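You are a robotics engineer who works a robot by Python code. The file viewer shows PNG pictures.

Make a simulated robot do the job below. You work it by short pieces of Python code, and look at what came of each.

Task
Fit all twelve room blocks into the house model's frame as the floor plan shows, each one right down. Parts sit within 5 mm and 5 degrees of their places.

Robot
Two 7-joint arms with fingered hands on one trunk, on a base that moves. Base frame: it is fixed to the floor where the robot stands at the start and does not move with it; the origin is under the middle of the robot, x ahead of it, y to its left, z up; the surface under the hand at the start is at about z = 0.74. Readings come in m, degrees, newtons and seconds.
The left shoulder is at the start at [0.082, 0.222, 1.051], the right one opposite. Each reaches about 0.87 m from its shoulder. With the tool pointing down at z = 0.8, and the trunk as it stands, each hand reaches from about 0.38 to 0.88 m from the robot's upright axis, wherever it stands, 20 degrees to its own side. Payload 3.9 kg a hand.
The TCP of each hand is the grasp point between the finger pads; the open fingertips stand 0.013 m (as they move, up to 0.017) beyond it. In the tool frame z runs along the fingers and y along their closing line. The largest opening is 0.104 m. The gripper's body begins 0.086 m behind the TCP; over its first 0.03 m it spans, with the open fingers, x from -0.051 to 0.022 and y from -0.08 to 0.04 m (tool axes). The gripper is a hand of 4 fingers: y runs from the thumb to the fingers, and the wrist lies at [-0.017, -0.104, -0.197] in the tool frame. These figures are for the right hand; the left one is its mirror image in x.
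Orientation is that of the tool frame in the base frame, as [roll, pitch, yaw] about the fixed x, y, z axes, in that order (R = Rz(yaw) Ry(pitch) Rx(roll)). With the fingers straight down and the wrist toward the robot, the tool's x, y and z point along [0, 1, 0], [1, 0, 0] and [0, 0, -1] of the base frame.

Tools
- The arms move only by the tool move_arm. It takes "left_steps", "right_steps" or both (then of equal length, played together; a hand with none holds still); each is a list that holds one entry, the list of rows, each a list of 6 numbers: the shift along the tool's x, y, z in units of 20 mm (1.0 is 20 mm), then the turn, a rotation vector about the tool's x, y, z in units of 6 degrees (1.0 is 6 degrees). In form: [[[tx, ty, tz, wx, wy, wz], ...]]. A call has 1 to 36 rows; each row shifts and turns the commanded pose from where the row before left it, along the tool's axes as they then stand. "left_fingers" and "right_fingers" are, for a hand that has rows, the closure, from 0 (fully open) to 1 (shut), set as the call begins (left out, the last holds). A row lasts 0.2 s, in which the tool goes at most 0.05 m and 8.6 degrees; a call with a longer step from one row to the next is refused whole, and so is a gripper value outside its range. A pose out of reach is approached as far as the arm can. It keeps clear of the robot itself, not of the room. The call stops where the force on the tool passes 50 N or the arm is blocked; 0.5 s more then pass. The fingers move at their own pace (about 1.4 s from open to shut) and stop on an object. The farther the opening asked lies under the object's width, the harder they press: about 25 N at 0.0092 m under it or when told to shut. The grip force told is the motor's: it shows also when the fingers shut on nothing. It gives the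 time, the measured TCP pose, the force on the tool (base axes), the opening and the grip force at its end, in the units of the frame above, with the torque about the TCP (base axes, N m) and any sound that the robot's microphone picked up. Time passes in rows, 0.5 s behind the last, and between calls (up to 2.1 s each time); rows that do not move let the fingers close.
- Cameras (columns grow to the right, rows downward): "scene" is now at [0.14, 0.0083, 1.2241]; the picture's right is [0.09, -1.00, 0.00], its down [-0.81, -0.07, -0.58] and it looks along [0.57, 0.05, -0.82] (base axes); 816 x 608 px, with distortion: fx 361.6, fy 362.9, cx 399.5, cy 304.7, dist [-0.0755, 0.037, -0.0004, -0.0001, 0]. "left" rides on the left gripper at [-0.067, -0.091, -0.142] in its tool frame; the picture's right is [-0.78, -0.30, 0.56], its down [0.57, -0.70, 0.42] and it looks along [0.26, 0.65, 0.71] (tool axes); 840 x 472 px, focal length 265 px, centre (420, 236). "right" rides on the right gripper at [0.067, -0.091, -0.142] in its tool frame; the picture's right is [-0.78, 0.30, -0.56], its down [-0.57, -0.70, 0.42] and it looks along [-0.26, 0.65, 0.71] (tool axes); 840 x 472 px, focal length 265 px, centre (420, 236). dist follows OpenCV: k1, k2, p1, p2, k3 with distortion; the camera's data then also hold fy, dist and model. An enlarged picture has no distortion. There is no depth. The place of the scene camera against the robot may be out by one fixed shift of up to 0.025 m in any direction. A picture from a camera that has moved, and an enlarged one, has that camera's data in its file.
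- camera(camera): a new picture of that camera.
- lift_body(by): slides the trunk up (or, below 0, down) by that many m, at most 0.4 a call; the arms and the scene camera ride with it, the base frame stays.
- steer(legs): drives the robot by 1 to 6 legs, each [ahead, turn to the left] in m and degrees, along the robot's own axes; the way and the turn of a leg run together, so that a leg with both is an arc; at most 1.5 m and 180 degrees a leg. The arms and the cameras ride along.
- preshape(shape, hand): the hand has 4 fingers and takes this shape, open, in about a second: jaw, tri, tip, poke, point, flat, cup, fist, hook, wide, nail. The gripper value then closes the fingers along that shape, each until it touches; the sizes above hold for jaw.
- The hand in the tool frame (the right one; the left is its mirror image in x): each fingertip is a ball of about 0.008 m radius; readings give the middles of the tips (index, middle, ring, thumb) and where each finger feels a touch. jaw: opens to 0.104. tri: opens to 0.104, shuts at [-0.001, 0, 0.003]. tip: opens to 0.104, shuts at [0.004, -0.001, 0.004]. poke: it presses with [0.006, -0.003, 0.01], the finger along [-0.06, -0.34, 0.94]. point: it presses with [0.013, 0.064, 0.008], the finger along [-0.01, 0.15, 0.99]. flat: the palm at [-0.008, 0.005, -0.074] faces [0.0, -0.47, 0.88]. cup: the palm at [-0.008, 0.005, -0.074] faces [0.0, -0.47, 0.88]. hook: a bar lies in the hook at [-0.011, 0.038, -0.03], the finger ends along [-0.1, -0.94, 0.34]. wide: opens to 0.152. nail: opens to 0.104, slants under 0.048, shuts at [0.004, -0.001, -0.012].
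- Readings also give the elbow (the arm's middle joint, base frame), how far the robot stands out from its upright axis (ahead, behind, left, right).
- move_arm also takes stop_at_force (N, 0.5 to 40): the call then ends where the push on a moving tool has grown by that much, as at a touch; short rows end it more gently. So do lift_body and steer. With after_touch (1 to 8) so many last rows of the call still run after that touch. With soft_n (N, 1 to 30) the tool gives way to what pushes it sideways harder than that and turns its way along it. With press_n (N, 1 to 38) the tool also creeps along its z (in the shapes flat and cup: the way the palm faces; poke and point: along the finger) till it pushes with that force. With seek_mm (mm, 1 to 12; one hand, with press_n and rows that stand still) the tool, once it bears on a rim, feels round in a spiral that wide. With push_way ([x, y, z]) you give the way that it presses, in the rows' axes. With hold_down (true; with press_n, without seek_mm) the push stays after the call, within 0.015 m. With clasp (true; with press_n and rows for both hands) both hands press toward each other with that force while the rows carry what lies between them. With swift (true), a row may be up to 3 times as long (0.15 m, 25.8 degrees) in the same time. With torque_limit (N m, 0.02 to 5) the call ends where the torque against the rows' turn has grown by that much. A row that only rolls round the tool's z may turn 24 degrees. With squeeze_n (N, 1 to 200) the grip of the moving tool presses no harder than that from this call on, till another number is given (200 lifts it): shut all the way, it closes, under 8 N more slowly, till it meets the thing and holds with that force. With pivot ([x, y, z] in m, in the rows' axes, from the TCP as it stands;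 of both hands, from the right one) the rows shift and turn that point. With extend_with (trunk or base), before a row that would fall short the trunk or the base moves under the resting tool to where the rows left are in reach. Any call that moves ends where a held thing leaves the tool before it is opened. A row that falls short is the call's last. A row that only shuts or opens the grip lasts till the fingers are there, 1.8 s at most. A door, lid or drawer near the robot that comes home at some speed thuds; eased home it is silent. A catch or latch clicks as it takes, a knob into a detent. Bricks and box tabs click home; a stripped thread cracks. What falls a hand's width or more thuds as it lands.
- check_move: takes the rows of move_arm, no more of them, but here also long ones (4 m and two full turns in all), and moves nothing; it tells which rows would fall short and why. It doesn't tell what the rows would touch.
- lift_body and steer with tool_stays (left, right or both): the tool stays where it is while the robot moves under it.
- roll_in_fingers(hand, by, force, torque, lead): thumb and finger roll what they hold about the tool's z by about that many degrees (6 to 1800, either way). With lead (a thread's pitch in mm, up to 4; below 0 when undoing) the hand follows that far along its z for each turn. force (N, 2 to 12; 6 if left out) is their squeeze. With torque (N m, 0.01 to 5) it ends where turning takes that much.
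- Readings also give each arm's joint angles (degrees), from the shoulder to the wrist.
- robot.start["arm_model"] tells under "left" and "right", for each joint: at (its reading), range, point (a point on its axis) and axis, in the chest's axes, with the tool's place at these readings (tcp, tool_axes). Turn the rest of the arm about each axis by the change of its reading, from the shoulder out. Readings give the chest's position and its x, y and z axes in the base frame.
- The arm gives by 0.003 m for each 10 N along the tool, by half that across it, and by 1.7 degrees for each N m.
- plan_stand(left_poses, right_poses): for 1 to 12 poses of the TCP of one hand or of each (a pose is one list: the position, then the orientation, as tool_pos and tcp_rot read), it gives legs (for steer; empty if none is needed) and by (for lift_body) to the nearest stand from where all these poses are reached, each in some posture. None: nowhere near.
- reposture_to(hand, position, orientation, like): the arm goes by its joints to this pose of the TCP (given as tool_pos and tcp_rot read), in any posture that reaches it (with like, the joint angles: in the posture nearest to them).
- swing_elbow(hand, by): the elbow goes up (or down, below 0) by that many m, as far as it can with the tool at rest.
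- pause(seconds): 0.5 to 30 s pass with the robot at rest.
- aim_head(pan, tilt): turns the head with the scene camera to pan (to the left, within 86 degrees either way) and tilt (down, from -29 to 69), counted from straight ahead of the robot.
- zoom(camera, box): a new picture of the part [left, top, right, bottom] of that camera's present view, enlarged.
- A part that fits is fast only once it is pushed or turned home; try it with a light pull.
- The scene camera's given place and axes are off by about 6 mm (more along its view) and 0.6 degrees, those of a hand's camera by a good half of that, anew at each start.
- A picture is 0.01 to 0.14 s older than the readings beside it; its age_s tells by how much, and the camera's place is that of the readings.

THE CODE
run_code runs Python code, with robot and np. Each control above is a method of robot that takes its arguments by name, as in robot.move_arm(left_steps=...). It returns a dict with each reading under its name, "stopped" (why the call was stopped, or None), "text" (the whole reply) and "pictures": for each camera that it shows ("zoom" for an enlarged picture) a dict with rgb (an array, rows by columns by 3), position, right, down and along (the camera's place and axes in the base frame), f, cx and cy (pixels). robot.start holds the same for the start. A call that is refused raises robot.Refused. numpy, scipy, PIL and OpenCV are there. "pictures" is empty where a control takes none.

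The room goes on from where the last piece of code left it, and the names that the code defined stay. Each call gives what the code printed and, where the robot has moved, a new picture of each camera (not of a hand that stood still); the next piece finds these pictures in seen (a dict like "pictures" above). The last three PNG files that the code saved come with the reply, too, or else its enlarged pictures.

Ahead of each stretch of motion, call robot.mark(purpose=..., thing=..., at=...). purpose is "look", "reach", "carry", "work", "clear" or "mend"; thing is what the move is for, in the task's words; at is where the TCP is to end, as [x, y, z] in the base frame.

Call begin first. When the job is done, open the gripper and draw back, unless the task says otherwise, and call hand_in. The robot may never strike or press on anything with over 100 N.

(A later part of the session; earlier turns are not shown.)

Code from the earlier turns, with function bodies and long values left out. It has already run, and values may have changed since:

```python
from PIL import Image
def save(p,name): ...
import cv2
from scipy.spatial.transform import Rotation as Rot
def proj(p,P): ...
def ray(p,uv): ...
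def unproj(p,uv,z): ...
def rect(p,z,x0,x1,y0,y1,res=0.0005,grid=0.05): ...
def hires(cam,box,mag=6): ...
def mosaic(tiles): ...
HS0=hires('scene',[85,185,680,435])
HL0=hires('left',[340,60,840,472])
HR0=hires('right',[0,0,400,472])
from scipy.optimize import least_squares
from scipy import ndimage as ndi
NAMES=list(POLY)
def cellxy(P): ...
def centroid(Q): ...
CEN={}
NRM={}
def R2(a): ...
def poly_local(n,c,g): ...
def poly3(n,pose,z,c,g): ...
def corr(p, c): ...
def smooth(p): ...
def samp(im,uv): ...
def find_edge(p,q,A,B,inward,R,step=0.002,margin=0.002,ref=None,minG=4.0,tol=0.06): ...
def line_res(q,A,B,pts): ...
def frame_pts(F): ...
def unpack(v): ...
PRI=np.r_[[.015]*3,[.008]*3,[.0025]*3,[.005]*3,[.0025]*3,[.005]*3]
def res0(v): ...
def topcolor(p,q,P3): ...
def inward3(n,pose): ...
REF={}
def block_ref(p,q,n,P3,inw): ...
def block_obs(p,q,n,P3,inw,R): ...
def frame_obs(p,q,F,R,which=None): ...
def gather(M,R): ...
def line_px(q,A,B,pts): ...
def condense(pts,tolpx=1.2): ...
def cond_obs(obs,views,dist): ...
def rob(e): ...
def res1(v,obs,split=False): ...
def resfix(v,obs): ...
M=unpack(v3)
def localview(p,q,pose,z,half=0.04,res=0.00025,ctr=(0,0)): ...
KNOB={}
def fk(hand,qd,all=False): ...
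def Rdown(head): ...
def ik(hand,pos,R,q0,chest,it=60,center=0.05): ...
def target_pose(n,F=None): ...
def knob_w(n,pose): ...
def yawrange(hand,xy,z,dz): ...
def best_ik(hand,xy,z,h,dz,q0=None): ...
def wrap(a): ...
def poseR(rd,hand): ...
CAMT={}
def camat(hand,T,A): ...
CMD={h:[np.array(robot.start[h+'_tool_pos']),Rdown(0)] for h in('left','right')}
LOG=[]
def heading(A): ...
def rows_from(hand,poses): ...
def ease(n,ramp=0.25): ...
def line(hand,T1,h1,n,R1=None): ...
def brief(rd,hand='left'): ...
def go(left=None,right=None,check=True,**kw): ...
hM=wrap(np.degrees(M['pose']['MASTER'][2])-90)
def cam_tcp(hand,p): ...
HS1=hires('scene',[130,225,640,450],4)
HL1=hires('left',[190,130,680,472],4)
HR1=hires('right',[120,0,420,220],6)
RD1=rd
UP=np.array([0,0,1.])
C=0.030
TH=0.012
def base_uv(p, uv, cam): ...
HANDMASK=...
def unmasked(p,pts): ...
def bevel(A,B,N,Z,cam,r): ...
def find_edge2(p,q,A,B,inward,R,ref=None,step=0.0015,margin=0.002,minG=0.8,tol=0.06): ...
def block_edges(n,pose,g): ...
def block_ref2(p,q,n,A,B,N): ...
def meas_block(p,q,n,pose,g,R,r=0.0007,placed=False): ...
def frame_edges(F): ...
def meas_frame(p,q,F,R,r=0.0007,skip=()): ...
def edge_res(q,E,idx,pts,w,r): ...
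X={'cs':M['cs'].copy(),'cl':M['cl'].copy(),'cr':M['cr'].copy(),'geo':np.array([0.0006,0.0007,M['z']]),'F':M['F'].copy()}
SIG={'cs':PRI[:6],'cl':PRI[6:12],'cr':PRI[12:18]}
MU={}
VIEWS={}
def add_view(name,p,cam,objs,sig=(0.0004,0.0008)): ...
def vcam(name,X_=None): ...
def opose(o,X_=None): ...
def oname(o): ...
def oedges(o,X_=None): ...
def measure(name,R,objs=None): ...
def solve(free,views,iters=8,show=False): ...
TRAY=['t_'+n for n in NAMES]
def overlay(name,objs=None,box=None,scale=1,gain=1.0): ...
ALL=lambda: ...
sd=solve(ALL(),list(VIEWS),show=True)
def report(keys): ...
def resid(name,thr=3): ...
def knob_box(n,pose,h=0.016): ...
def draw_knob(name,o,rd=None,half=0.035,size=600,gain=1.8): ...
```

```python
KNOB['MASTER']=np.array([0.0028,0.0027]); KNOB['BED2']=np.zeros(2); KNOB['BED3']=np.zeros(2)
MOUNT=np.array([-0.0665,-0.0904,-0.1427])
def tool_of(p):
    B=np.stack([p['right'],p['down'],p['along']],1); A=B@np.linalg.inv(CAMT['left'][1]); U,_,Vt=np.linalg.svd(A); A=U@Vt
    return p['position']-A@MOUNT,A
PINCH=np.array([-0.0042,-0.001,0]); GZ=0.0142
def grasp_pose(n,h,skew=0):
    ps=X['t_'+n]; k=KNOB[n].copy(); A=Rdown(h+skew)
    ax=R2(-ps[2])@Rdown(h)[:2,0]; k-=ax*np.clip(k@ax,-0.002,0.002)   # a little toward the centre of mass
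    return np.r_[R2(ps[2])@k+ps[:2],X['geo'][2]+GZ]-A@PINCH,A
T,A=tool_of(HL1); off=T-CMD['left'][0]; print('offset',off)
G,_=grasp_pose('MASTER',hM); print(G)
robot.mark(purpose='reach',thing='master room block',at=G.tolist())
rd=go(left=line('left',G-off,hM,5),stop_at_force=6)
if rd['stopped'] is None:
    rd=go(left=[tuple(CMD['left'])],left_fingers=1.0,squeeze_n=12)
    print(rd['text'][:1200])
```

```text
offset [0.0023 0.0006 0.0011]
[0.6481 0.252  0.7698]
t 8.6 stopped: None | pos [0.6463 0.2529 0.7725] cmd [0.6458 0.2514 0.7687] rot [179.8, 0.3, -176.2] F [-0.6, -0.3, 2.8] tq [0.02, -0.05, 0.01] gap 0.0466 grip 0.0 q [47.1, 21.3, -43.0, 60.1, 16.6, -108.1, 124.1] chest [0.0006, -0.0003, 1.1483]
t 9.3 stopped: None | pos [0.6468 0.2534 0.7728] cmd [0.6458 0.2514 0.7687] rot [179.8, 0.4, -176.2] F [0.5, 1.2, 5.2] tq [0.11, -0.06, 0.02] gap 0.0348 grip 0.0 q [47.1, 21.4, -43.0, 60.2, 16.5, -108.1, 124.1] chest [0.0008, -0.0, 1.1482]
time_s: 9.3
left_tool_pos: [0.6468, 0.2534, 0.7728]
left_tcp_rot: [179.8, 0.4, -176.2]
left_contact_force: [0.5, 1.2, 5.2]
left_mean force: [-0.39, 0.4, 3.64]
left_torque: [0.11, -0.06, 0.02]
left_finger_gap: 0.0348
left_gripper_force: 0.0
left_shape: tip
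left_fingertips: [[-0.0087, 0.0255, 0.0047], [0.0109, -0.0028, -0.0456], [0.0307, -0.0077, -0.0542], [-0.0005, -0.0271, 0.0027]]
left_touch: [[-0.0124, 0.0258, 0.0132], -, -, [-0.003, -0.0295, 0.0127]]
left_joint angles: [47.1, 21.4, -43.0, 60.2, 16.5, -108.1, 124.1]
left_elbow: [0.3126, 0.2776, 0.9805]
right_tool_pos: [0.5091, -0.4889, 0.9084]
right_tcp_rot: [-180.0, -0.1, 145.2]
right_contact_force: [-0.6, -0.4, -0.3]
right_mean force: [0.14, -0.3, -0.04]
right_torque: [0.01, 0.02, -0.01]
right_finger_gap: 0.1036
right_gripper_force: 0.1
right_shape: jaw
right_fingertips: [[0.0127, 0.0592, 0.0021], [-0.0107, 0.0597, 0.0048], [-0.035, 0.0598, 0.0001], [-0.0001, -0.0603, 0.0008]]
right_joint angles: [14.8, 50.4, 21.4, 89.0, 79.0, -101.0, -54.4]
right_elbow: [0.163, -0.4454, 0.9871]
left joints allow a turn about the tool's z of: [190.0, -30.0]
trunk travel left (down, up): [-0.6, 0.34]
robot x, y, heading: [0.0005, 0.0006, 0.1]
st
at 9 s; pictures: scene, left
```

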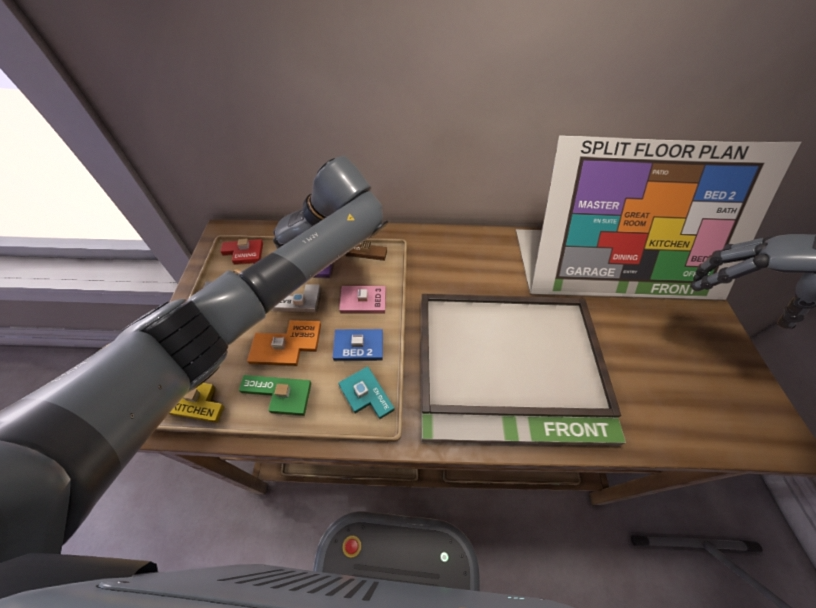

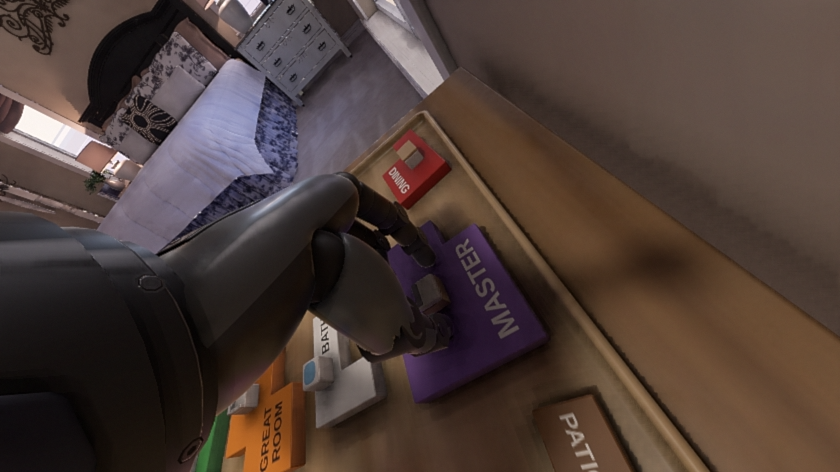

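```python
HL2=hires('left',[260,130,640,472],4); RD2=rd
add_view('L2',HL2,'left',['t_MASTER','t_DINING','t_PATIO','t_BATH','t_GREAT'])
for R in(0.003,0.0012):
    measure('L2',R); sd=solve(ALL(),list(VIEWS),show=True)
report(['cl','geo','F','t_MASTER','v_L2']); T,A=tool_of(HL2); print(T,Rot.from_matrix(A).as_euler('xyz',degrees=True))
print('touch z',[(T+A@np.array(t))[2] for t in([-0.0124, 0.0258, 0.0132],[-0.003, -0.0295, 0.0127])])
Tn=CMD['left'][0]+[0.0005,-0.0005,0.0048]
robot.mark(purpose='reach',thing='master room block',at=Tn.tolist())
rd=go(left=[(Tn,CMD['left'][1])]*4,left_fingers=1.0)
print(rd['left_fingertips'],rd.get('left_touch'),rd.get('left_mean force'))
```

```text
n 480 median 0.42 >3: 17
n 478 median 0.43 >3: 17
cl [ 0.23 -0.32  1.29  2.22 -0.72 -7.71] +- [1.03 0.84 1.29 0.89 0.89 0.94]
geo [  0.46   0.41 755.34] +- [0.05 0.18 1.77]
F [ 470.12 -170.89   68.24  105.55  150.51   12.51  766.6   757.64] +- [0.5  0.44 1.09 0.14 0.16 0.2  1.79 1.77]
t_MASTER [  652.29   253.84 -3074.62] +- [0.37 0.37 1.49]
v_L2 [ 0.42 -0.53 -0.81 -0.56  0.   -0.45] +- [0.29 0.29 0.28 0.66 0.66 0.58]
[0.6469 0.2537 0.7713] [ 179.6374    0.3847 -176.4424]
touch z [np.float64(0.7583786270204216), np.float64(0.7584655673024703)]
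t 10.6 stopped: None | pos [0.6475 0.2506 0.7738] cmd [0.6463 0.2509 0.7735] rot [180.0, 0.3, -176.3] F [-0.7, 0.5, 0.5] tq [0.0, 0.0, 0.02] gap 0.0161 grip 11.9 q [47.2, 21.4, -42.8, 60.5, 16.6, -108.5, 123.9] chest [0.0004, 0.0005, 1.1486]
[[-0.0074, 0.0124, 0.0043], [0.011, -0.0033, -0.0511], [0.0307, -0.0071, -0.0587], [0.0028, -0.0175, 0.0029]] [[-0.0066, 0.007, 0.0038], None, None, [0.001, -0.0103, 0.0016]] [-0.05, 0.1, 0.15]
at 11 s; pictures: scene, left, 121_zoom.png, 122_zoom.png, 123_zoom.png
```

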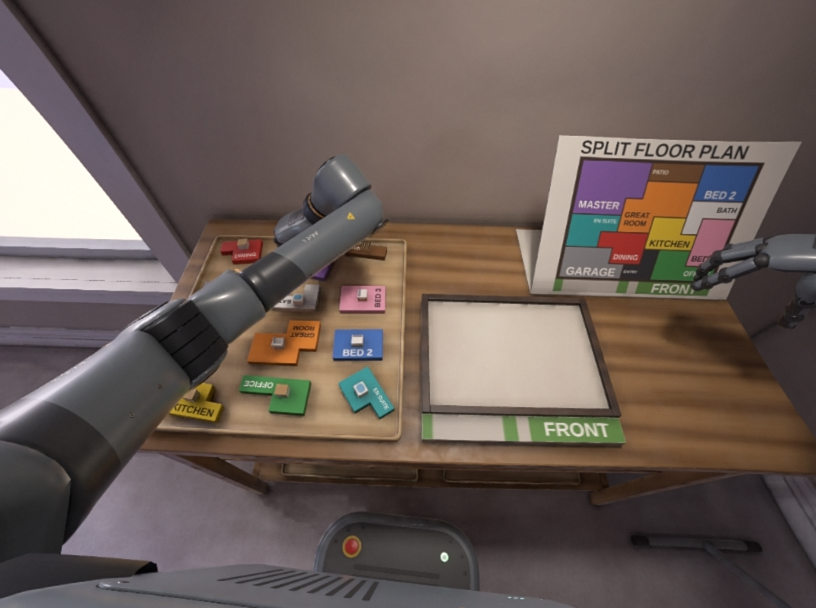

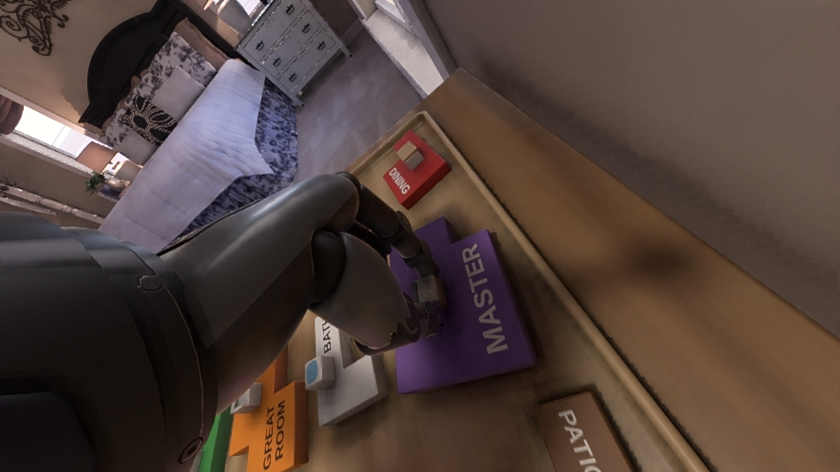

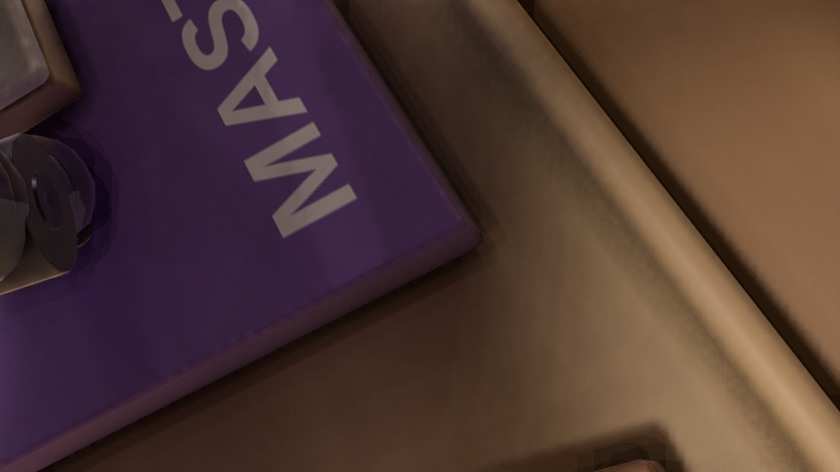

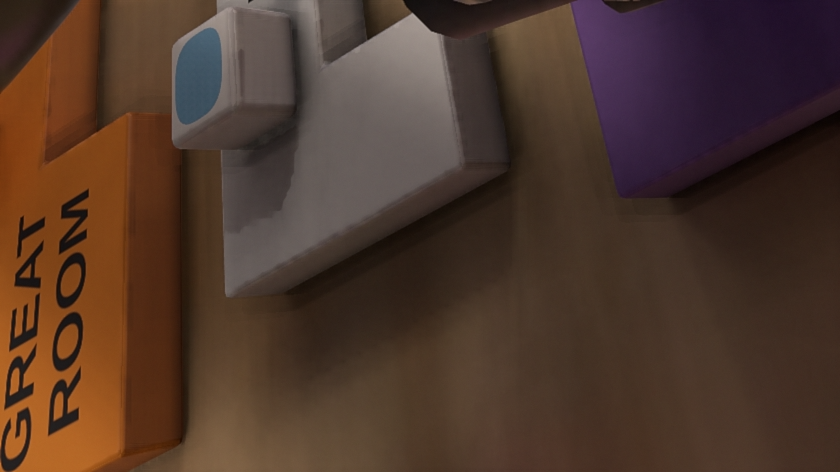

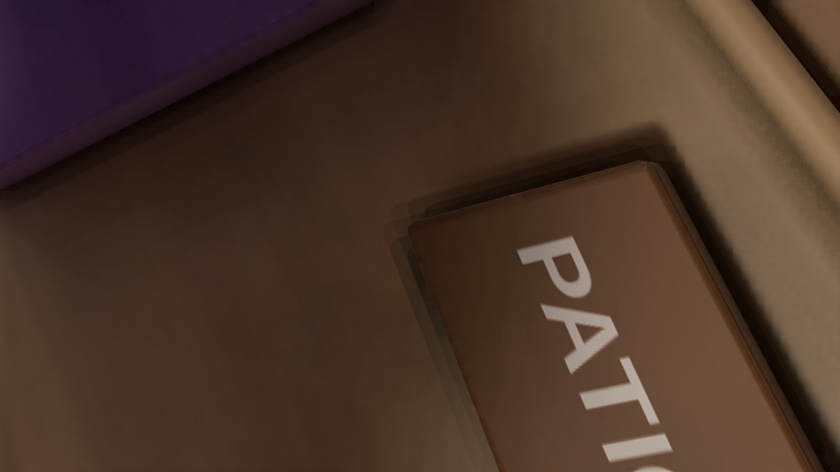

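```python
def blank(): Image.new('RGB',(16,16)).save('n.png')
MASK_SHUT=np.array([(0,205),(150,245),(290,180),(345,166),(365,180),(403,205),(425,245),(441,268),(447,290),(449,325),(436,340),(372,360),(350,345),(310,315),(265,375),(215,440),(195,472),(0,472)],np.float32)
HL3=hires('left',[300,130,600,430],4); HL3['mask']=MASK_SHUT; RD3=rd
add_view('L3',HL3,'left',['t_DINING','t_BATH','t_GREAT'])
for R in(0.002,0.001):
    measure('L3',R); solve(['v_L3'],['L3'])
def held_guess(n,T,A,yaw,dz=-0.0175):
    k=T+A@np.array([-0.0028,-0.0017,0]); return np.r_[k[:2]-R2(yaw)@KNOB[n],yaw,k[2]+dz,0,0]
def fit_held(o,views,guess,yaws=(0,),Rs=(0.004,0.002,0.001),sig=(0.004,0.004,0.2,0.002,0.03,0.03)):
    best=None; n=oname(o)
    for v in views:
        if o not in VIEWS[v]['objs']: VIEWS[v]['objs'].append(o)
    for dy in yaws:
        g=guess.copy(); g[2]+=np.radians(dy); g[:2]+=R2(guess[2])@KNOB[n]-R2(g[2])@KNOB[n]
        X[o]=g.copy(); MU[o]=g.copy(); SIG[o]=np.array(sig)
        try:
            for R in Rs:
                for v in views: measure(v,R,[o])
                solve([o],views,iters=5)
        except ValueError: continue
        sc=0
        for v in views:
            if o in VIEWS[v]['obs']:
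                idx,pts,w=VIEWS[v]['obs'][o]; r=edge_res(vcam(v),oedges(o),idx,pts,w,X['geo'][1])
                sc+=(np.linalg.norm(pts[:,0]-pts[:,1],axis=1)/(1+(r**2).mean(1)/4)).sum()
        if best is None or sc>best[0]: best=(sc,X[o].copy(),g)
    X[o]=best[1]; MU[o]=best[2]
    for v in views: measure(v,Rs[-1],[o])
    return solve([o],views,iters=6)[o]
def inhand(o,p):
    T,A=tool_of(p); v=X[o]; Rm=Rot.from_rotvec([v[4],v[5],0]).as_matrix()@Rot.from_rotvec([0,0,v[2]]).as_matrix()
    return A.T@(np.array([v[0],v[1],v[3]])-T),A.T@Rm
def show_inhand(o,p):
    t,Rm=inhand(o,p); k=t+Rm@np.r_[KNOB[oname(o)],0]; v=X[o]
    print(o,'knob base in tool',(k*1000).round(2),'yaw-heading',wrap(np.degrees(v[2])-heading(tool_of(p)[1])).round(2),'tilt in tool',np.degrees(Rm[:2,2]).round(2),'world tilt',np.degrees(v[4:]).round(2))
T,A=tool_of(HL3)
s=fit_held('h_MASTER_0',['L3'],held_guess('MASTER',T,A,X['t_MASTER'][2]),yaws=(-8,-12,-16,-20,-24))
print(X['h_MASTER_0'],s*1000,np.degrees(X['h_MASTER_0'][2]-X['t_MASTER'][2])); show_inhand('h_MASTER_0',HL3); resid('L3',2)
overlay('L3',['h_MASTER_0'],scale=800,gain=2.0).save('a.png')
```

```text
[ 0.6513  0.2543 -3.2817  0.7553 -0.0082 -0.0039] [ 0.2382  0.8891  3.4074  0.8978  4.3343 12.6636] -11.867139259766622
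h_MASTER_0 knob base in tool [ 0.95 -1.47 18.21] yaw-heading 78.34 tilt in tool [-0.16  0.68] world tilt [-0.47 -0.22]
L3: t_DINING/5 [-0.46, -0.4]; t_BATH/2 [-0.31, -0.4]; t_BATH/4 [-0.17, -0.34]; t_BATH/5 [0.7, 0.62];
at 11 s; pictures: a.png
```

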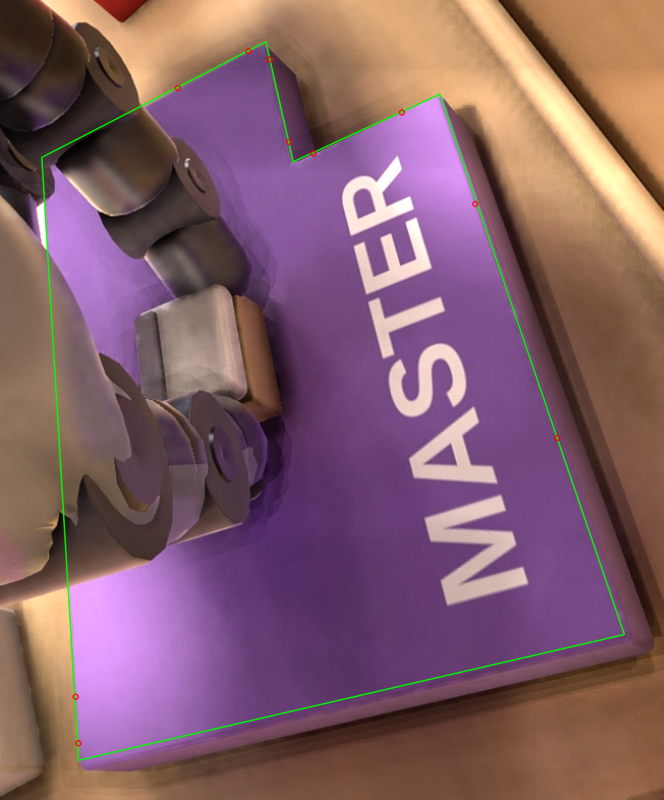

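```python
GZ=0.0172
def sstep(x): x=np.clip(x,0,1); return x*x*(3-2*x)
def arc(T1,h1,zc,up=3,down=3,vmax=0.036,wmax=7.9,R1=None):
    """rise, travel and turn, sink: one flowing path"""
    T0,A0=CMD['left']; h0=heading(A0); T1=np.array(T1,float)
    if abs(h0-h1)>250: h0-=360*np.sign(h0-h1)
    for m in range(4,40):
        s=ease(m,0.25); d=np.diff(np.r_[0,s]).max()
        if d*np.linalg.norm((T1-T0)[:2])<=vmax and d*abs(h1-h0)<=wmax: break
    s=np.r_[np.zeros(up),s,np.ones(down-1)]; n=len(s); k=np.arange(1,n+1)
    z=zc+(T0[2]-zc)*(1-sstep(k/(up+2)))+(T1[2]-zc)*sstep((k-(n-down-2))/(down+2))
    E0=Rot.from_matrix(A0@Rdown(h0).T).as_rotvec(); E1=np.zeros(3) if R1 is None else Rot.from_matrix(R1@Rdown(h1).T).as_rotvec()
    return [(np.r_[T0[:2]+(T1-T0)[:2]*a,b],Rot.from_rotvec(E0+(E1-E0)*a).as_matrix()@Rdown(h0+(h1-h0)*a)) for a,b in zip(s,z)]
def checked(path):
    t=robot.check_move(left_steps=[rows_from('left',path)])['text']; ok=t.startswith('every row is in reach'); print(len(path),'rows:',t.split('\n')[0] if ok else t); return ok
def nominal(n):
    F=X['F']; return np.r_[R2(F[2])@(CEN[n]*C)+F[:2],F[2]]
def tool_for(ih,pose,ztop):
    """level tool pose that puts the held block at pose"""
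    t,Rm=ih; yaw_t=np.arctan2((Rdown(0)@Rm)[1,0],(Rdown(0)@Rm)[0,0]); h=wrap(np.degrees(pose[2]-yaw_t))
    return np.r_[pose[:2],ztop]-Rdown(h)@t,h
X['zp']=np.array([X['F'][7]+TH]); SIG['zp']=np.array([0.001]); MU['zp']=X['zp'].copy()
T,A=tool_of(HL3); print(T,heading(A),CMD['left'][0],heading(CMD['left'][1]))
ih=inhand('h_MASTER_0',HL3)
tp=nominal('MASTER'); tp[:2]+=R2(tp[2])@[-0.003,-0.003]
T1,h1=tool_for(ih,tp,X['zp'][0]+TH+0.003); print(T1,h1)
path=arc(T1,h1,0.828)
if checked(path):
    robot.mark(purpose='carry',thing='master room block',at=T1.tolist())
    rd=go(left=path); print(rd['left_fingertips'],rd.get('left_touch'))
blank()
```

```text
[0.6489 0.2535 0.7735] 93.63016952716224 [0.6463 0.2509 0.7735] 93.80540476689261
[ 0.5256 -0.0747  0.8029] -74.43214513666356
31 rows: every row is in reach
t 16.9 stopped: stopped in row 30 (left hand): the held thing left the tool; the commanded pose is now the measured one | pos [ 0.5283 -0.0713  0.8207] cmd [ 0.5256 -0.0747  0.8029] rot [179.9, -0.1, 17.3] F [0.5, -0.2, -0.5] tq [-0.02, 0.01, 0.0] gap 0.0 grip 1.4 q [55.1, 36.1, -65.7, 102.0, 64.9, -52.8, -0.7] chest [-0.0, 0.0007, 1.1483]
[[-0.0073, 0.0074, 0.0051], [0.0109, -0.0037, -0.046], [0.0301, -0.0075, -0.0535], [0.0, -0.01, 0.004]] None
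at 17 s; pictures: scene, left, n.png
```

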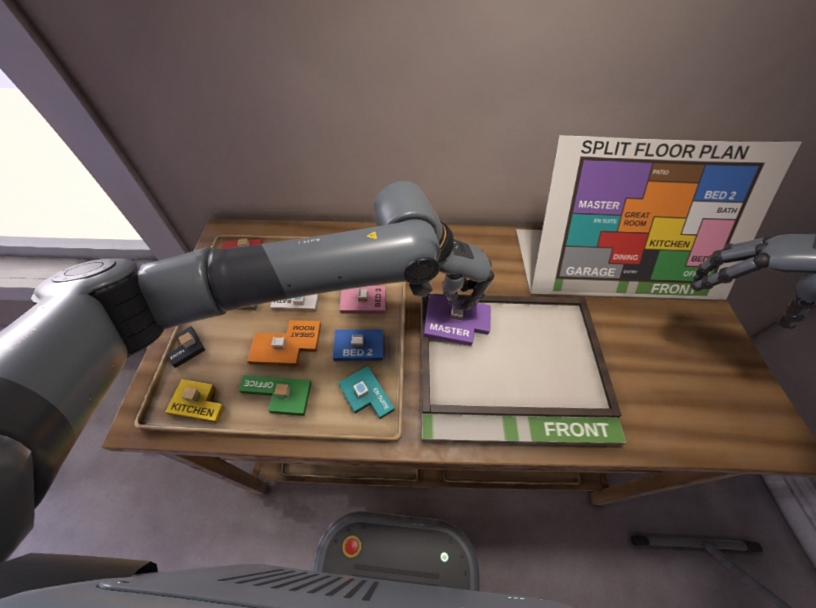

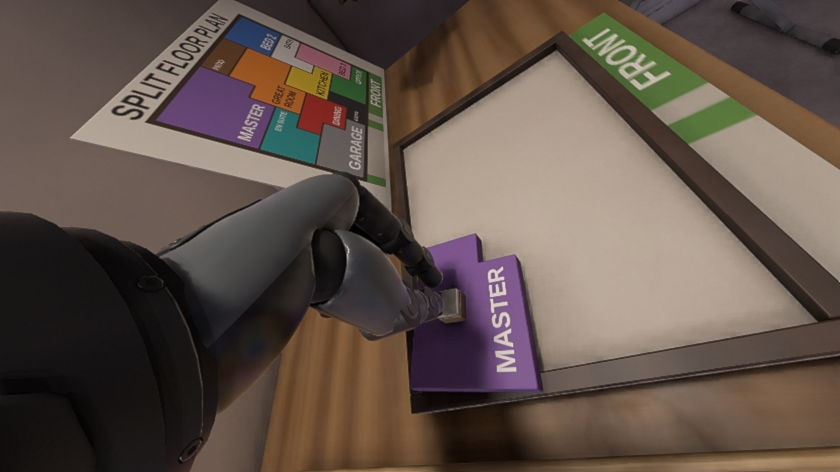

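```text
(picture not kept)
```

```python
print(rd['text'][:400]); print([k for k in rd if 'sound' in k])
HL4=hires('left',[380,20,840,430],4); HL4['mask']=np.array([(0,205),(150,245),(290,180),(345,166),(365,180),(403,215),(440,268),(447,290),(443,320),(372,342),(310,315),(265,375),(215,440),(195,472),(0,472)],np.float32)
HS4=hires('scene',[410,280,630,445],6); HR4=hires('right',[180,0,400,215],6); RD4=rd
add_view('L4',HL4,'left',['F']); add_view('S4',HS4,'scene',['F']); add_view('R4',HR4,'right',['F'])
for R in(0.003,0.0012):
    for v in('L4','S4','R4'): measure(v,R)
    sd=solve(['v_L4','v_S4','v_R4'],['L4','S4','R4'],show=True)
report(['v_L4','v_S4','v_R4'])
overlay('L4',box=[0,700,800,1640],scale=800,gain=1.4).save('a.png'); overlay('S4',scale=900).save('b.png'); overlay('R4',box=[400,0,1300,700],scale=800).save('c.png')
T,A=tool_of(HL4); print(T,heading(A))
```

```text
time_s: 16.9
left_tool_pos: [0.5283, -0.0713, 0.8207]
left_tcp_rot: [179.9, -0.1, 17.3]
left_contact_force: [0.5, -0.2, -0.5]
left_torque: [-0.02, 0.01, 0.0]
left_finger_gap: 0.0
left_gripper_force: 1.4
left_shape: tip
left_fingertips: [[-0.0073, 0.0074, 0.0051], [0.0109, -0.0037, -0.046], [0.0301, -0.0075, -0.0535], [0.0, -0.01, 0.004]]
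left_joint angles: [55.1, 36.1, -65.7, 102.0, 64.9, -52.8, -
[]
n 36 median 0.3 >3: 2
n 38 median 0.28 >3: 0
v_L4 [-0.7   1.65  1.01 -1.5  -1.1   0.93] +- [0.2  0.17 0.13 0.52 0.6  0.54]
v_S4 [-0.01  0.04  0.05  0.22 -0.02  0.12] +- [0.3  0.32 0.29 0.47 0.45 0.52]
v_R4 [ 1.    0.1   1.11 -0.93  2.22 -0.71] +- [0.27 0.22 0.27 0.54 0.58 0.53]
[ 0.5264 -0.0714  0.8211] -72.88689783336743
at 17 s; pictures: a.png, b.png, c.png
```

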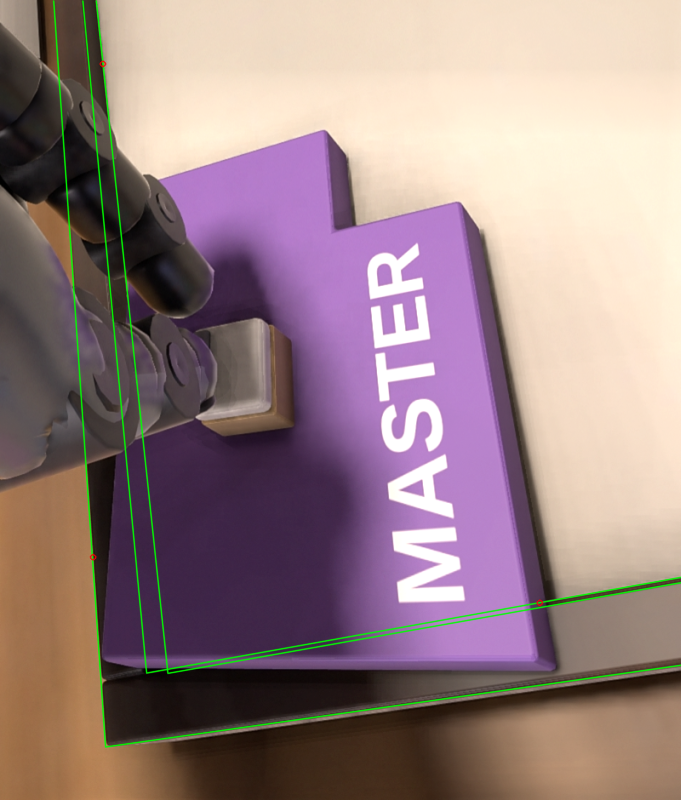

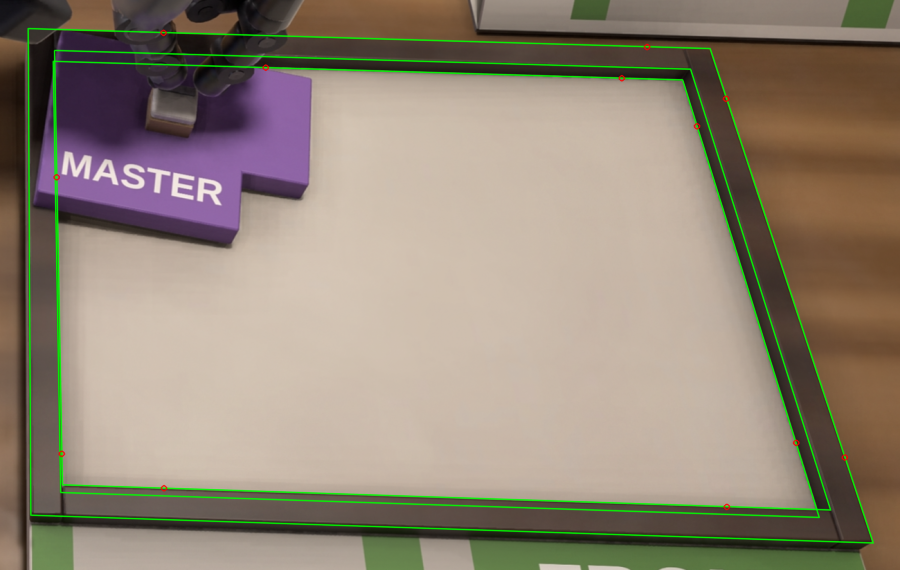

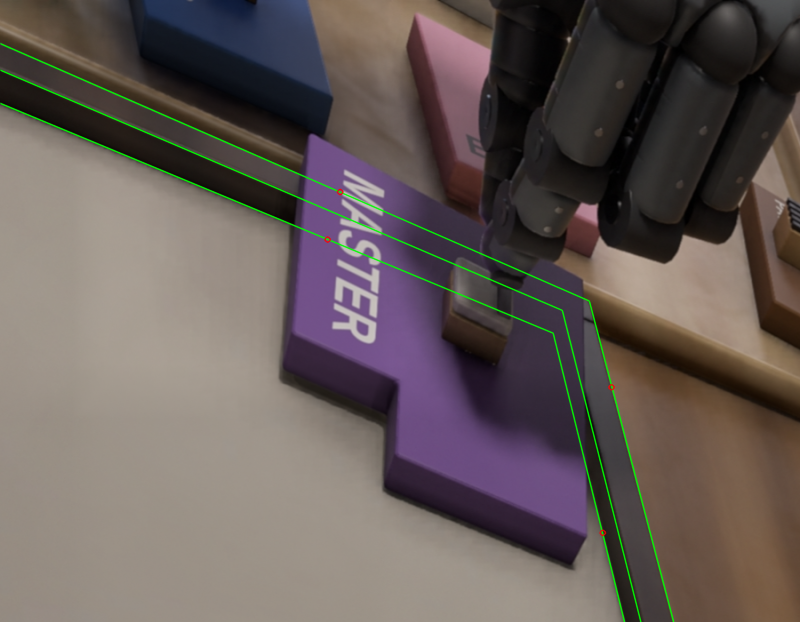

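```python
V4=['L4','S4','R4']
for v in V4: VIEWS[v]['bad']=[('F',11),('F',7)] if v=='R4' else []; measure(v,0.0012,['F'])
for v in V4: SIG['v_'+v]=np.r_[[0.0008]*3,[0.0015]*3]
# first guess from corners in the left picture
pix=np.array([(104,657),(327,130),(332,232),(460,202),(536,657)])/(800/940)+[0,700]; ii=[0,2,3,4,5]
q=vcam('L4'); r=least_squares(lambda v:(proj(q,block_edges('MASTER',v,0.0005)[0][ii])-pix).ravel(),[0.53,-0.07,-0.1,0.775,0.05,0],x_scale=0.01); print(r.x,np.abs(r.fun).max())
s=fit_held('h_MASTER_1',V4,r.x,Rs=(0.002,0.001),sig=(0.004,0.004,0.2,0.004,0.1,0.1))
sd=solve(ALL(),list(VIEWS),show=True); report(['cl','geo','F','h_MASTER_1','v_L4','v_R4','v_S4','v_L1','v_L2','v_L3']); print(np.degrees(X['h_MASTER_1'][[2,4,5]]))
for v in V4: resid(v)
def draw_tips(name,T,A,tips,ks=(0,3),half=0.03,size=400,gain=2.5):
    V=VIEWS[name]; q=vcam(name); ctr=T; c=proj(q,ctr); rr=half*q['f']/((ctr-q['position'])@q['along'])
    s=size/(2*rr); Mx=np.array([[s,0,size/2-s*c[0]],[0,s,size/2-s*c[1]]])
    im=np.clip(cv2.warpAffine(V['p']['rgb'],Mx,(size,size),flags=cv2.INTER_CUBIC)*float(gain),0,255).astype(np.uint8)
    for k in ks:
        P=T+A@np.array(tips[k]); d=P-q['position']; d/=np.linalg.norm(d); e1=np.cross(d,UP); e1/=np.linalg.norm(e1); e2=np.cross(d,e1)
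        th=np.linspace(0,2*np.pi,40)[:,None]; uv=proj(q,P+0.008*(np.cos(th)*e1+np.sin(th)*e2))@Mx[:,:2].T+Mx[:,2]
        cv2.polylines(im,[(uv*16).astype(np.int32)],True,(255,255,0),1,cv2.LINE_AA,4)
    return im
T,A=tool_of(HL4)
Image.fromarray(np.hstack([draw_tips(v,T,A,RD4['left_fingertips']) for v in V4])).save('a.png')
```

```text
[ 0.5222 -0.0688 -0.0684  0.7744  0.0878 -0.0047] 1.9913216991723175
n 570 median 0.42 >3: 20
cl [-0.18  0.13  1.08  2.15 -0.2  -6.84] +- [0.78 0.64 0.97 0.81 0.79 0.86]
geo [  0.47   0.32 755.3 ] +- [0.05 0.17 1.32]
F [ 469.42 -170.99   67.47  105.66  150.67   12.47  766.64  757.67] +- [0.41 0.35 1.01 0.12 0.14 0.17 1.33 1.32]
h_MASTER_1 [521.11 -68.18 -70.49 776.27  88.13  -1.83] +- [0.37 0.33 2.29 1.35 4.96 3.53]
v_L4 [-0.    1.19  0.83 -0.65 -1.04  0.3 ] +- [0.47 0.49 0.43 0.84 0.98 0.84]
v_R4 [ 0.81  0.14  1.27 -0.05  1.48 -0.56] +- [0.53 0.47 0.44 1.06 1.13 0.87]
v_S4 [0.03 0.18 0.06 0.45 0.05 0.27] +- [0.56 0.59 0.5  0.91 0.92 0.79]
v_L1 [-0.35  0.31  0.83  0.85  0.21 -0.31] +- [0.26 0.26 0.24 0.61 0.63 0.51]
v_L2 [ 0.53 -0.82 -0.59 -0.23  0.01 -0.73] +- [0.25 0.26 0.24 0.63 0.65 0.55]
v_L3 [-0.39  0.45 -0.54 -0.83  0.21  0.79] +- [0.26 0.27 0.26 0.7  0.7  0.62]
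[-4.0389  5.0496 -0.1051]
L4: h_MASTER_1/4 [0.59, 0.56]; 
S4: 
R4:
at 17 s; pictures: a.png
```

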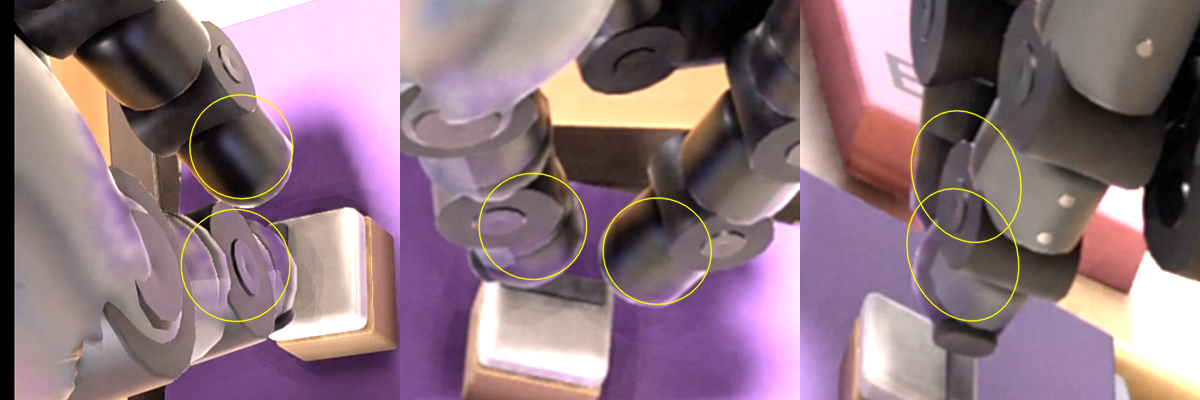

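```python
for v in VIEWS:
    if v[0] in 'LR': SIG['v_'+v]=np.r_[[0.0007]*3,[0.0012]*3]
sd=solve(ALL(),list(VIEWS),show=True)
def tool_true(name): return tool_of(corr(VIEWS[name]['p'],X['v_'+name]))
for v,r_ in(('L1',RD1),('L2',RD2),('L3',RD3),('L4',RD4)):
    T,A=tool_true(v); print(v,T,round(heading(A),2),'reading',r_['left_tool_pos'],'fk',fk('left',r_['left_joint angles'])[0]+r_['chest position'])
print([l[1] for l in LOG if l[0]=='left']); report(['geo','cl'])
robot.mark(purpose='mend',thing='master room block',at=[0.524,-0.066,0.81])
rd=robot.preshape(shape='tri',hand='left'); print(rd['left_fingertips'],rd['left_finger_gap'],rd['left_tool_pos'],rd['left_tcp_rot'])
blank()
```

```text
n 570 median 0.4 >3: 22
L1 [0.6473 0.2507 0.8056] 93.63 reading [0.6472, 0.2494, 0.8051] fk [0.6481 0.2506 0.8061]
L2 [0.648  0.2537 0.772 ] 93.63 reading [0.6468, 0.2534, 0.7728] fk [0.648  0.2532 0.7724]
L3 [0.6484 0.2526 0.7742] 93.6 reading [0.6475, 0.2506, 0.7738] fk [0.6475 0.2524 0.7753]
L4 [ 0.527  -0.071   0.8202] -72.86 reading [0.5283, -0.0713, 0.8207] fk [ 0.5284 -0.0711  0.8209]
[array([0.6457, 0.2495, 0.805 ]), array([0.6458, 0.2514, 0.7687]), array([0.6458, 0.2514, 0.7687]), array([0.6463, 0.2509, 0.7735]), array([ 0.5256, -0.0747,  0.8029])]
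geo [  0.49   0.33 755.45] +- [0.05 0.17 1.32]
cl [-0.25  0.47  1.06  2.26  0.07 -6.3 ] +- [0.81 0.67 0.99 1.02 0.97 1.13]
[[-0.012, 0.0535, 0.0043], [0.0108, 0.0556, 0.0033], [0.0306, -0.0069, -0.0531], [-0.0003, -0.0581, 0.0019]] 0.0999 [0.528, -0.0718, 0.8206] [179.9, 0.0, 17.3]
at 18 s; pictures: scene, left, n.png
```

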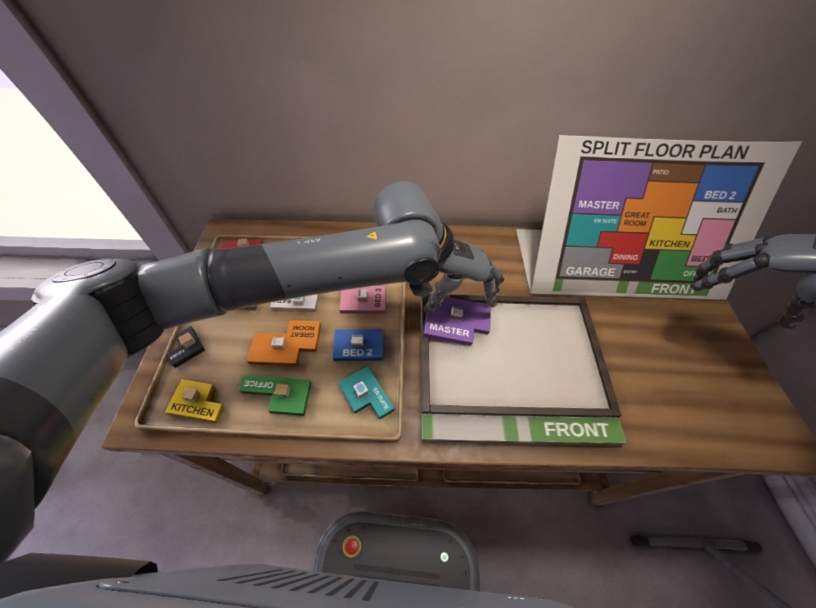

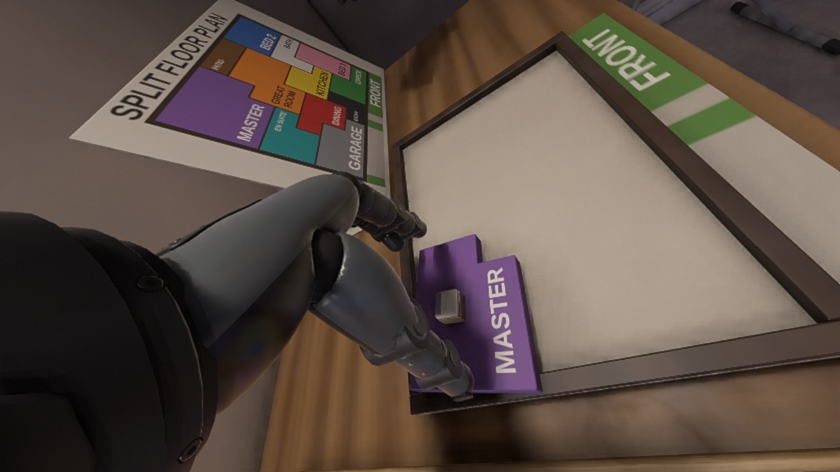

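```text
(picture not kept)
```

```python
MU['geo'][2]=0.7584; SIG['geo'][2]=0.0005
for k in list(MU):
    if k.startswith('h_'): MU[k][3]+=0.0028
sd=solve(ALL(),list(VIEWS),show=True); report(['geo','cl','cr','cs','F','h_MASTER_1']); X['zp']=np.array([X['F'][7]+TH]); MU['zp']=X['zp'].copy()
GZ=0.7735-X['geo'][2]; print('GZ',GZ)
T,A=tool_true('L4'); CMD['left']=[T+[0.0005,0,0.0003],Rdown(-72.8)]
def Rblock(v): return Rot.from_rotvec([v[4],v[5],0]).as_matrix()@Rot.from_rotvec([0,0,v[2]]).as_matrix()
PINCH=np.array([0.0012,-0.0015,0])
def grasp6(n,v,rel):
    Rb=Rblock(v); A=Rb@Rdown(rel)
    return np.array([v[0],v[1],v[3]])+Rb@np.r_[KNOB[n],GZ]-A@PINCH,A
def lineR(T1,A1,n):
    T0,A0=CMD['left']; w=Rot.from_matrix(A1@A0.T).as_rotvec()
    return [(T0+(np.array(T1)-T0)*k,Rot.from_rotvec(w*k).as_matrix()@A0) for k in ease(n)]
G,AG=grasp6('MASTER',X['h_MASTER_1'],-90); print(G,heading(AG))
Tp=G-AG[:,2]*0.016
robot.mark(purpose='mend',thing='master room block',at=Tp.tolist())
rd=go(left=lineR(Tp,AG,5),left_fingers=0.62); print(rd['left_fingertips'])
HL5=hires('left',[330,20,840,440],3); HL5['mask']=HANDMASK['left']; RD5=rd
add_view('L5',HL5,'left',['F','h_MASTER_1'],sig=(0.0007,0.0012))
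for R in(0.002,0.001):
    measure('L5',R); sd=solve(['v_L5'],['L5'],show=True)
T,A=tool_true('L5'); print('true',T,'off',T-CMD['left'][0],np.degrees(Rot.from_matrix(A@AG.T).as_rotvec()),'grasp in tool',A.T@(G-T))
HR5=hires('right',[270,20,380,110],6); add_view('R5',HR5,'right',['h_MASTER_1','F'],sig=(0.0007,0.0012))
for R in(0.002,0.001):
    measure('R5',R); sd=solve(['v_R5'],['R5'],show=True)
Image.fromarray(np.hstack([draw_tips(v,T,A,rd['left_fingertips'],ks=(0,1,3),half=0.04,size=550,gain=2) for v in('L5','R5')])).save('a.png')
```

```text
n 570 median 0.4 >3: 22
geo [  0.49   0.34 758.19] +- [0.05 0.17 0.47]
cl [-1.73 -0.65 -0.83  2.27  0.02 -6.31] +- [0.46 0.45 0.5  1.02 0.97 1.13]
cr [-0.6   2.79 -6.53 -2.   -6.6   4.62] +- [0.81 0.64 0.81 1.14 1.19 1.23]
cs [  2.71 -17.34  -7.19  -8.62   3.08  -9.06] +- [0.79 0.61 0.7  0.77 1.08 1.23]
F [ 469.15 -170.87   66.82  105.57  150.58   12.45  769.5   760.51] +- [0.5  0.42 1.36 0.12 0.15 0.17 0.52 0.51]
h_MASTER_1 [520.85 -68.15 -70.91 779.13  88.71  -1.95] +- [0.43 0.39 2.47 0.59 4.96 3.53]
GZ 0.015306729923703855
[ 0.5225 -0.0684  0.7945] -94.07366233404939
t 19.3 stopped: None | pos [ 0.5237 -0.0709  0.8079] cmd [ 0.5225 -0.0698  0.8104] rot [-174.8, 0.4, -4.2] F [-0.5, 0.1, -0.1] tq [0.0, 0.0, 0.03] gap 0.0413 grip 3.1 q [60.9, 31.1, -66.2, 92.1, 82.8, -60.9, -29.2] chest [0.0004, 0.0002, 1.1483]
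[[-0.0091, 0.0269, 0.004], [0.0114, 0.0273, 0.0048], [0.0306, -0.0069, -0.0531], [0.0002, -0.0299, 0.0031]]
n 20 median 0.29 >3: 0
n 20 median 0.32 >3: 0
true [ 0.5219 -0.0709  0.8091] off [-0.0005 -0.0011 -0.0013] [ 0.0808  0.174  -0.3555] grasp in tool [ 0.0005 -0.0012  0.0148]
n 18 median 0.5 >3: 1
n 18 median 0.43 >3: 0
at 19 s; pictures: scene, left, a.png
```

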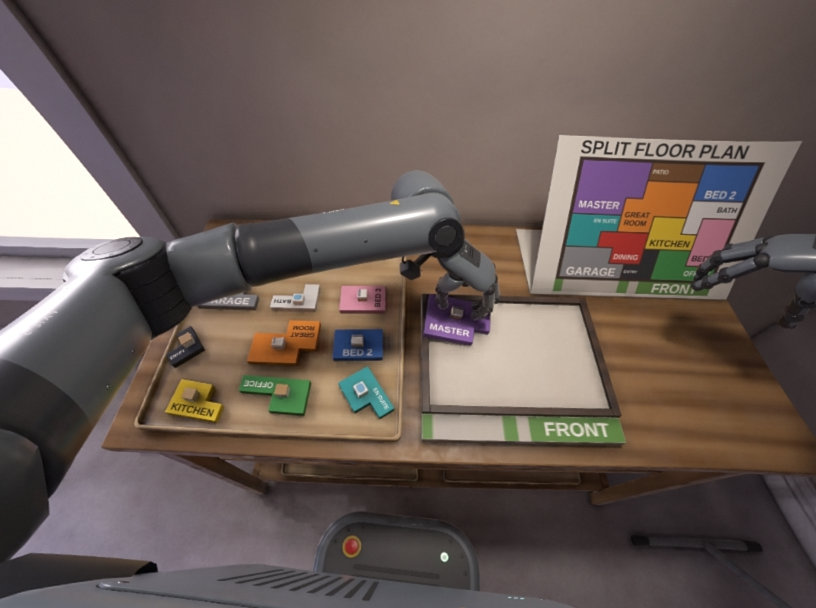

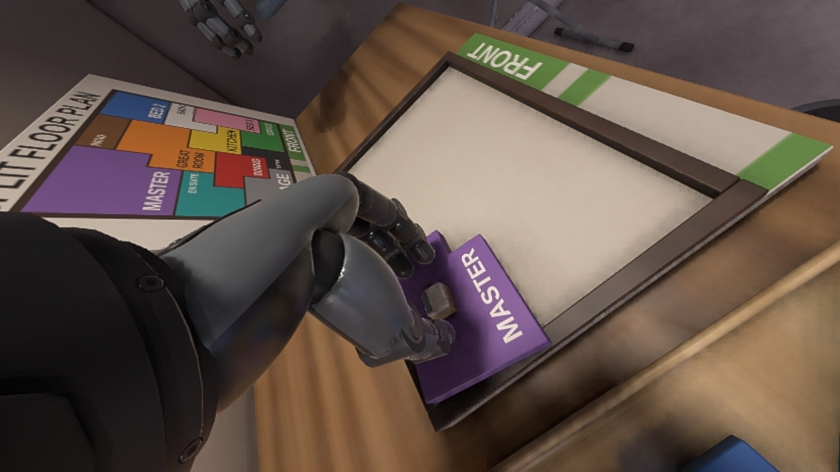

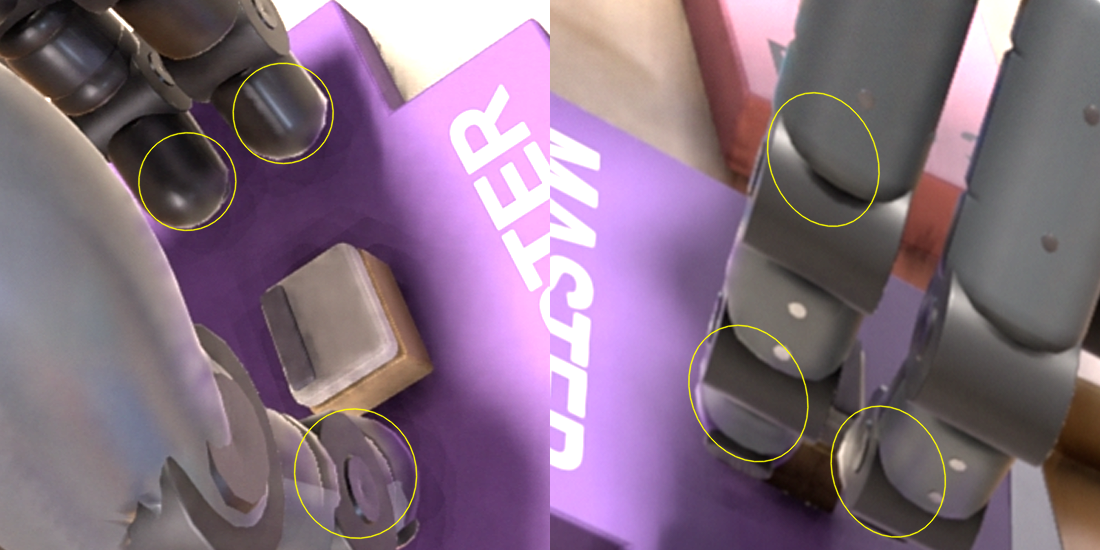

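```python
T,A=tool_true('L5'); Tg=CMD['left'][0]+(G-T); Ag=AG@A.T@CMD['left'][1]
robot.mark(purpose='mend',thing='master room block',at=G.tolist())
rd=go(left=lineR(Tg,Ag,3),stop_at_force=4)
if rd['stopped'] is None:
    rd=go(left=[tuple(CMD['left'])]*3,left_fingers=1.0,squeeze_n=10)
    print(rd['left_fingertips'],rd.get('left_touch'),rd.get('left_mean force'))
MASK_TRI=np.array([(0,205),(150,245),(290,180),(345,166),(365,180),(405,205),(428,245),(442,268),(449,290),(451,325),(438,342),(372,362),(350,347),(310,315),(265,375),(215,440),(195,472),(0,472)],np.float32)
HL6=hires('left',[330,20,840,440],3); HL6['mask']=MASK_TRI; RD6=rd
add_view('L6',HL6,'left',['F'],sig=(0.0007,0.0012))
for R in(0.002,0.001):
    measure('L6',R); sd=solve(['v_L6'],['L6'],show=True)
s=fit_held('h_MASTER_2',['L6'],X['h_MASTER_1'].copy(),yaws=(0,-4,4,-8,8)); print(X['h_MASTER_2'],s*1000)
def inhand(o,name):
    T,A=tool_true(name); v=X[o]; return A.T@(np.array([v[0],v[1],v[3]])-T),A.T@Rblock(v)
def show_inhand(o,name):
    t,Rm=inhand(o,name); k=t+Rm@np.r_[KNOB[oname(o)],0]; v=X[o]; Rr=Rdown(0)@Rm
    print(o,'knob base in tool',(k*1000).round(2),'rel yaw',np.degrees(np.arctan2(Rr[1,0],Rr[0,0])).round(2),'tilt in tool',np.degrees(Rm[:2,2]).round(2),'world tilt',np.degrees(v[4:]).round(2))
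show_inhand('h_MASTER_2','L6')
overlay('L6',['h_MASTER_2'],scale=700,gain=1.8).save('a.png')
```

```text
t 20.4 stopped: None | pos [ 0.5251 -0.069   0.7951] cmd [ 0.523  -0.0673  0.7958] rot [-174.7, -0.1, -3.7] F [-0.3, -0.1, 0.1] tq [-0.03, 0.04, 0.01] gap 0.0394 grip 0.0 q [59.7, 31.0, -66.9, 91.4, 81.5, -59.6, -29.5] chest [0.0002, 0.0004, 1.1483]
t 22.3 stopped: None | pos [ 0.5251 -0.0692  0.7949] cmd [ 0.523  -0.0673  0.7958] rot [-174.7, -0.1, -3.7] F [-0.4, 0.4, 0.1] tq [-0.02, -0.01, -0.01] gap 0.0165 grip 7.7 q [59.7, 31.0, -66.9, 91.4, 81.5, -59.5, -29.5] chest [0.0003, 0.0003, 1.1483]
[[-0.0083, 0.0161, 0.0048], [0.0109, 0.0147, 0.004], [0.0303, -0.006, -0.0592], [0.0002, -0.017, 0.0033]] [[-0.0078, 0.01, 0.0037], [0.0083, 0.0103, 0.0038], None, [0.0001, -0.0099, 0.0034]] [-0.18, -0.07, 0.1]
n 12 median 0.16 >3: 0
n 12 median 0.17 >3: 0
[ 0.5204 -0.0668 -0.062   0.7795  0.0877 -0.0019] [ 0.34    0.3635  4.9565  1.315  12.5033 16.4602]
h_MASTER_2 knob base in tool [-0.58 -1.6  16.1 ] rel yaw 90.14 tilt in tool [ 0.27 -0.14] world tilt [ 5.03 -0.11]
at 22 s; pictures: scene, left, a.png
```

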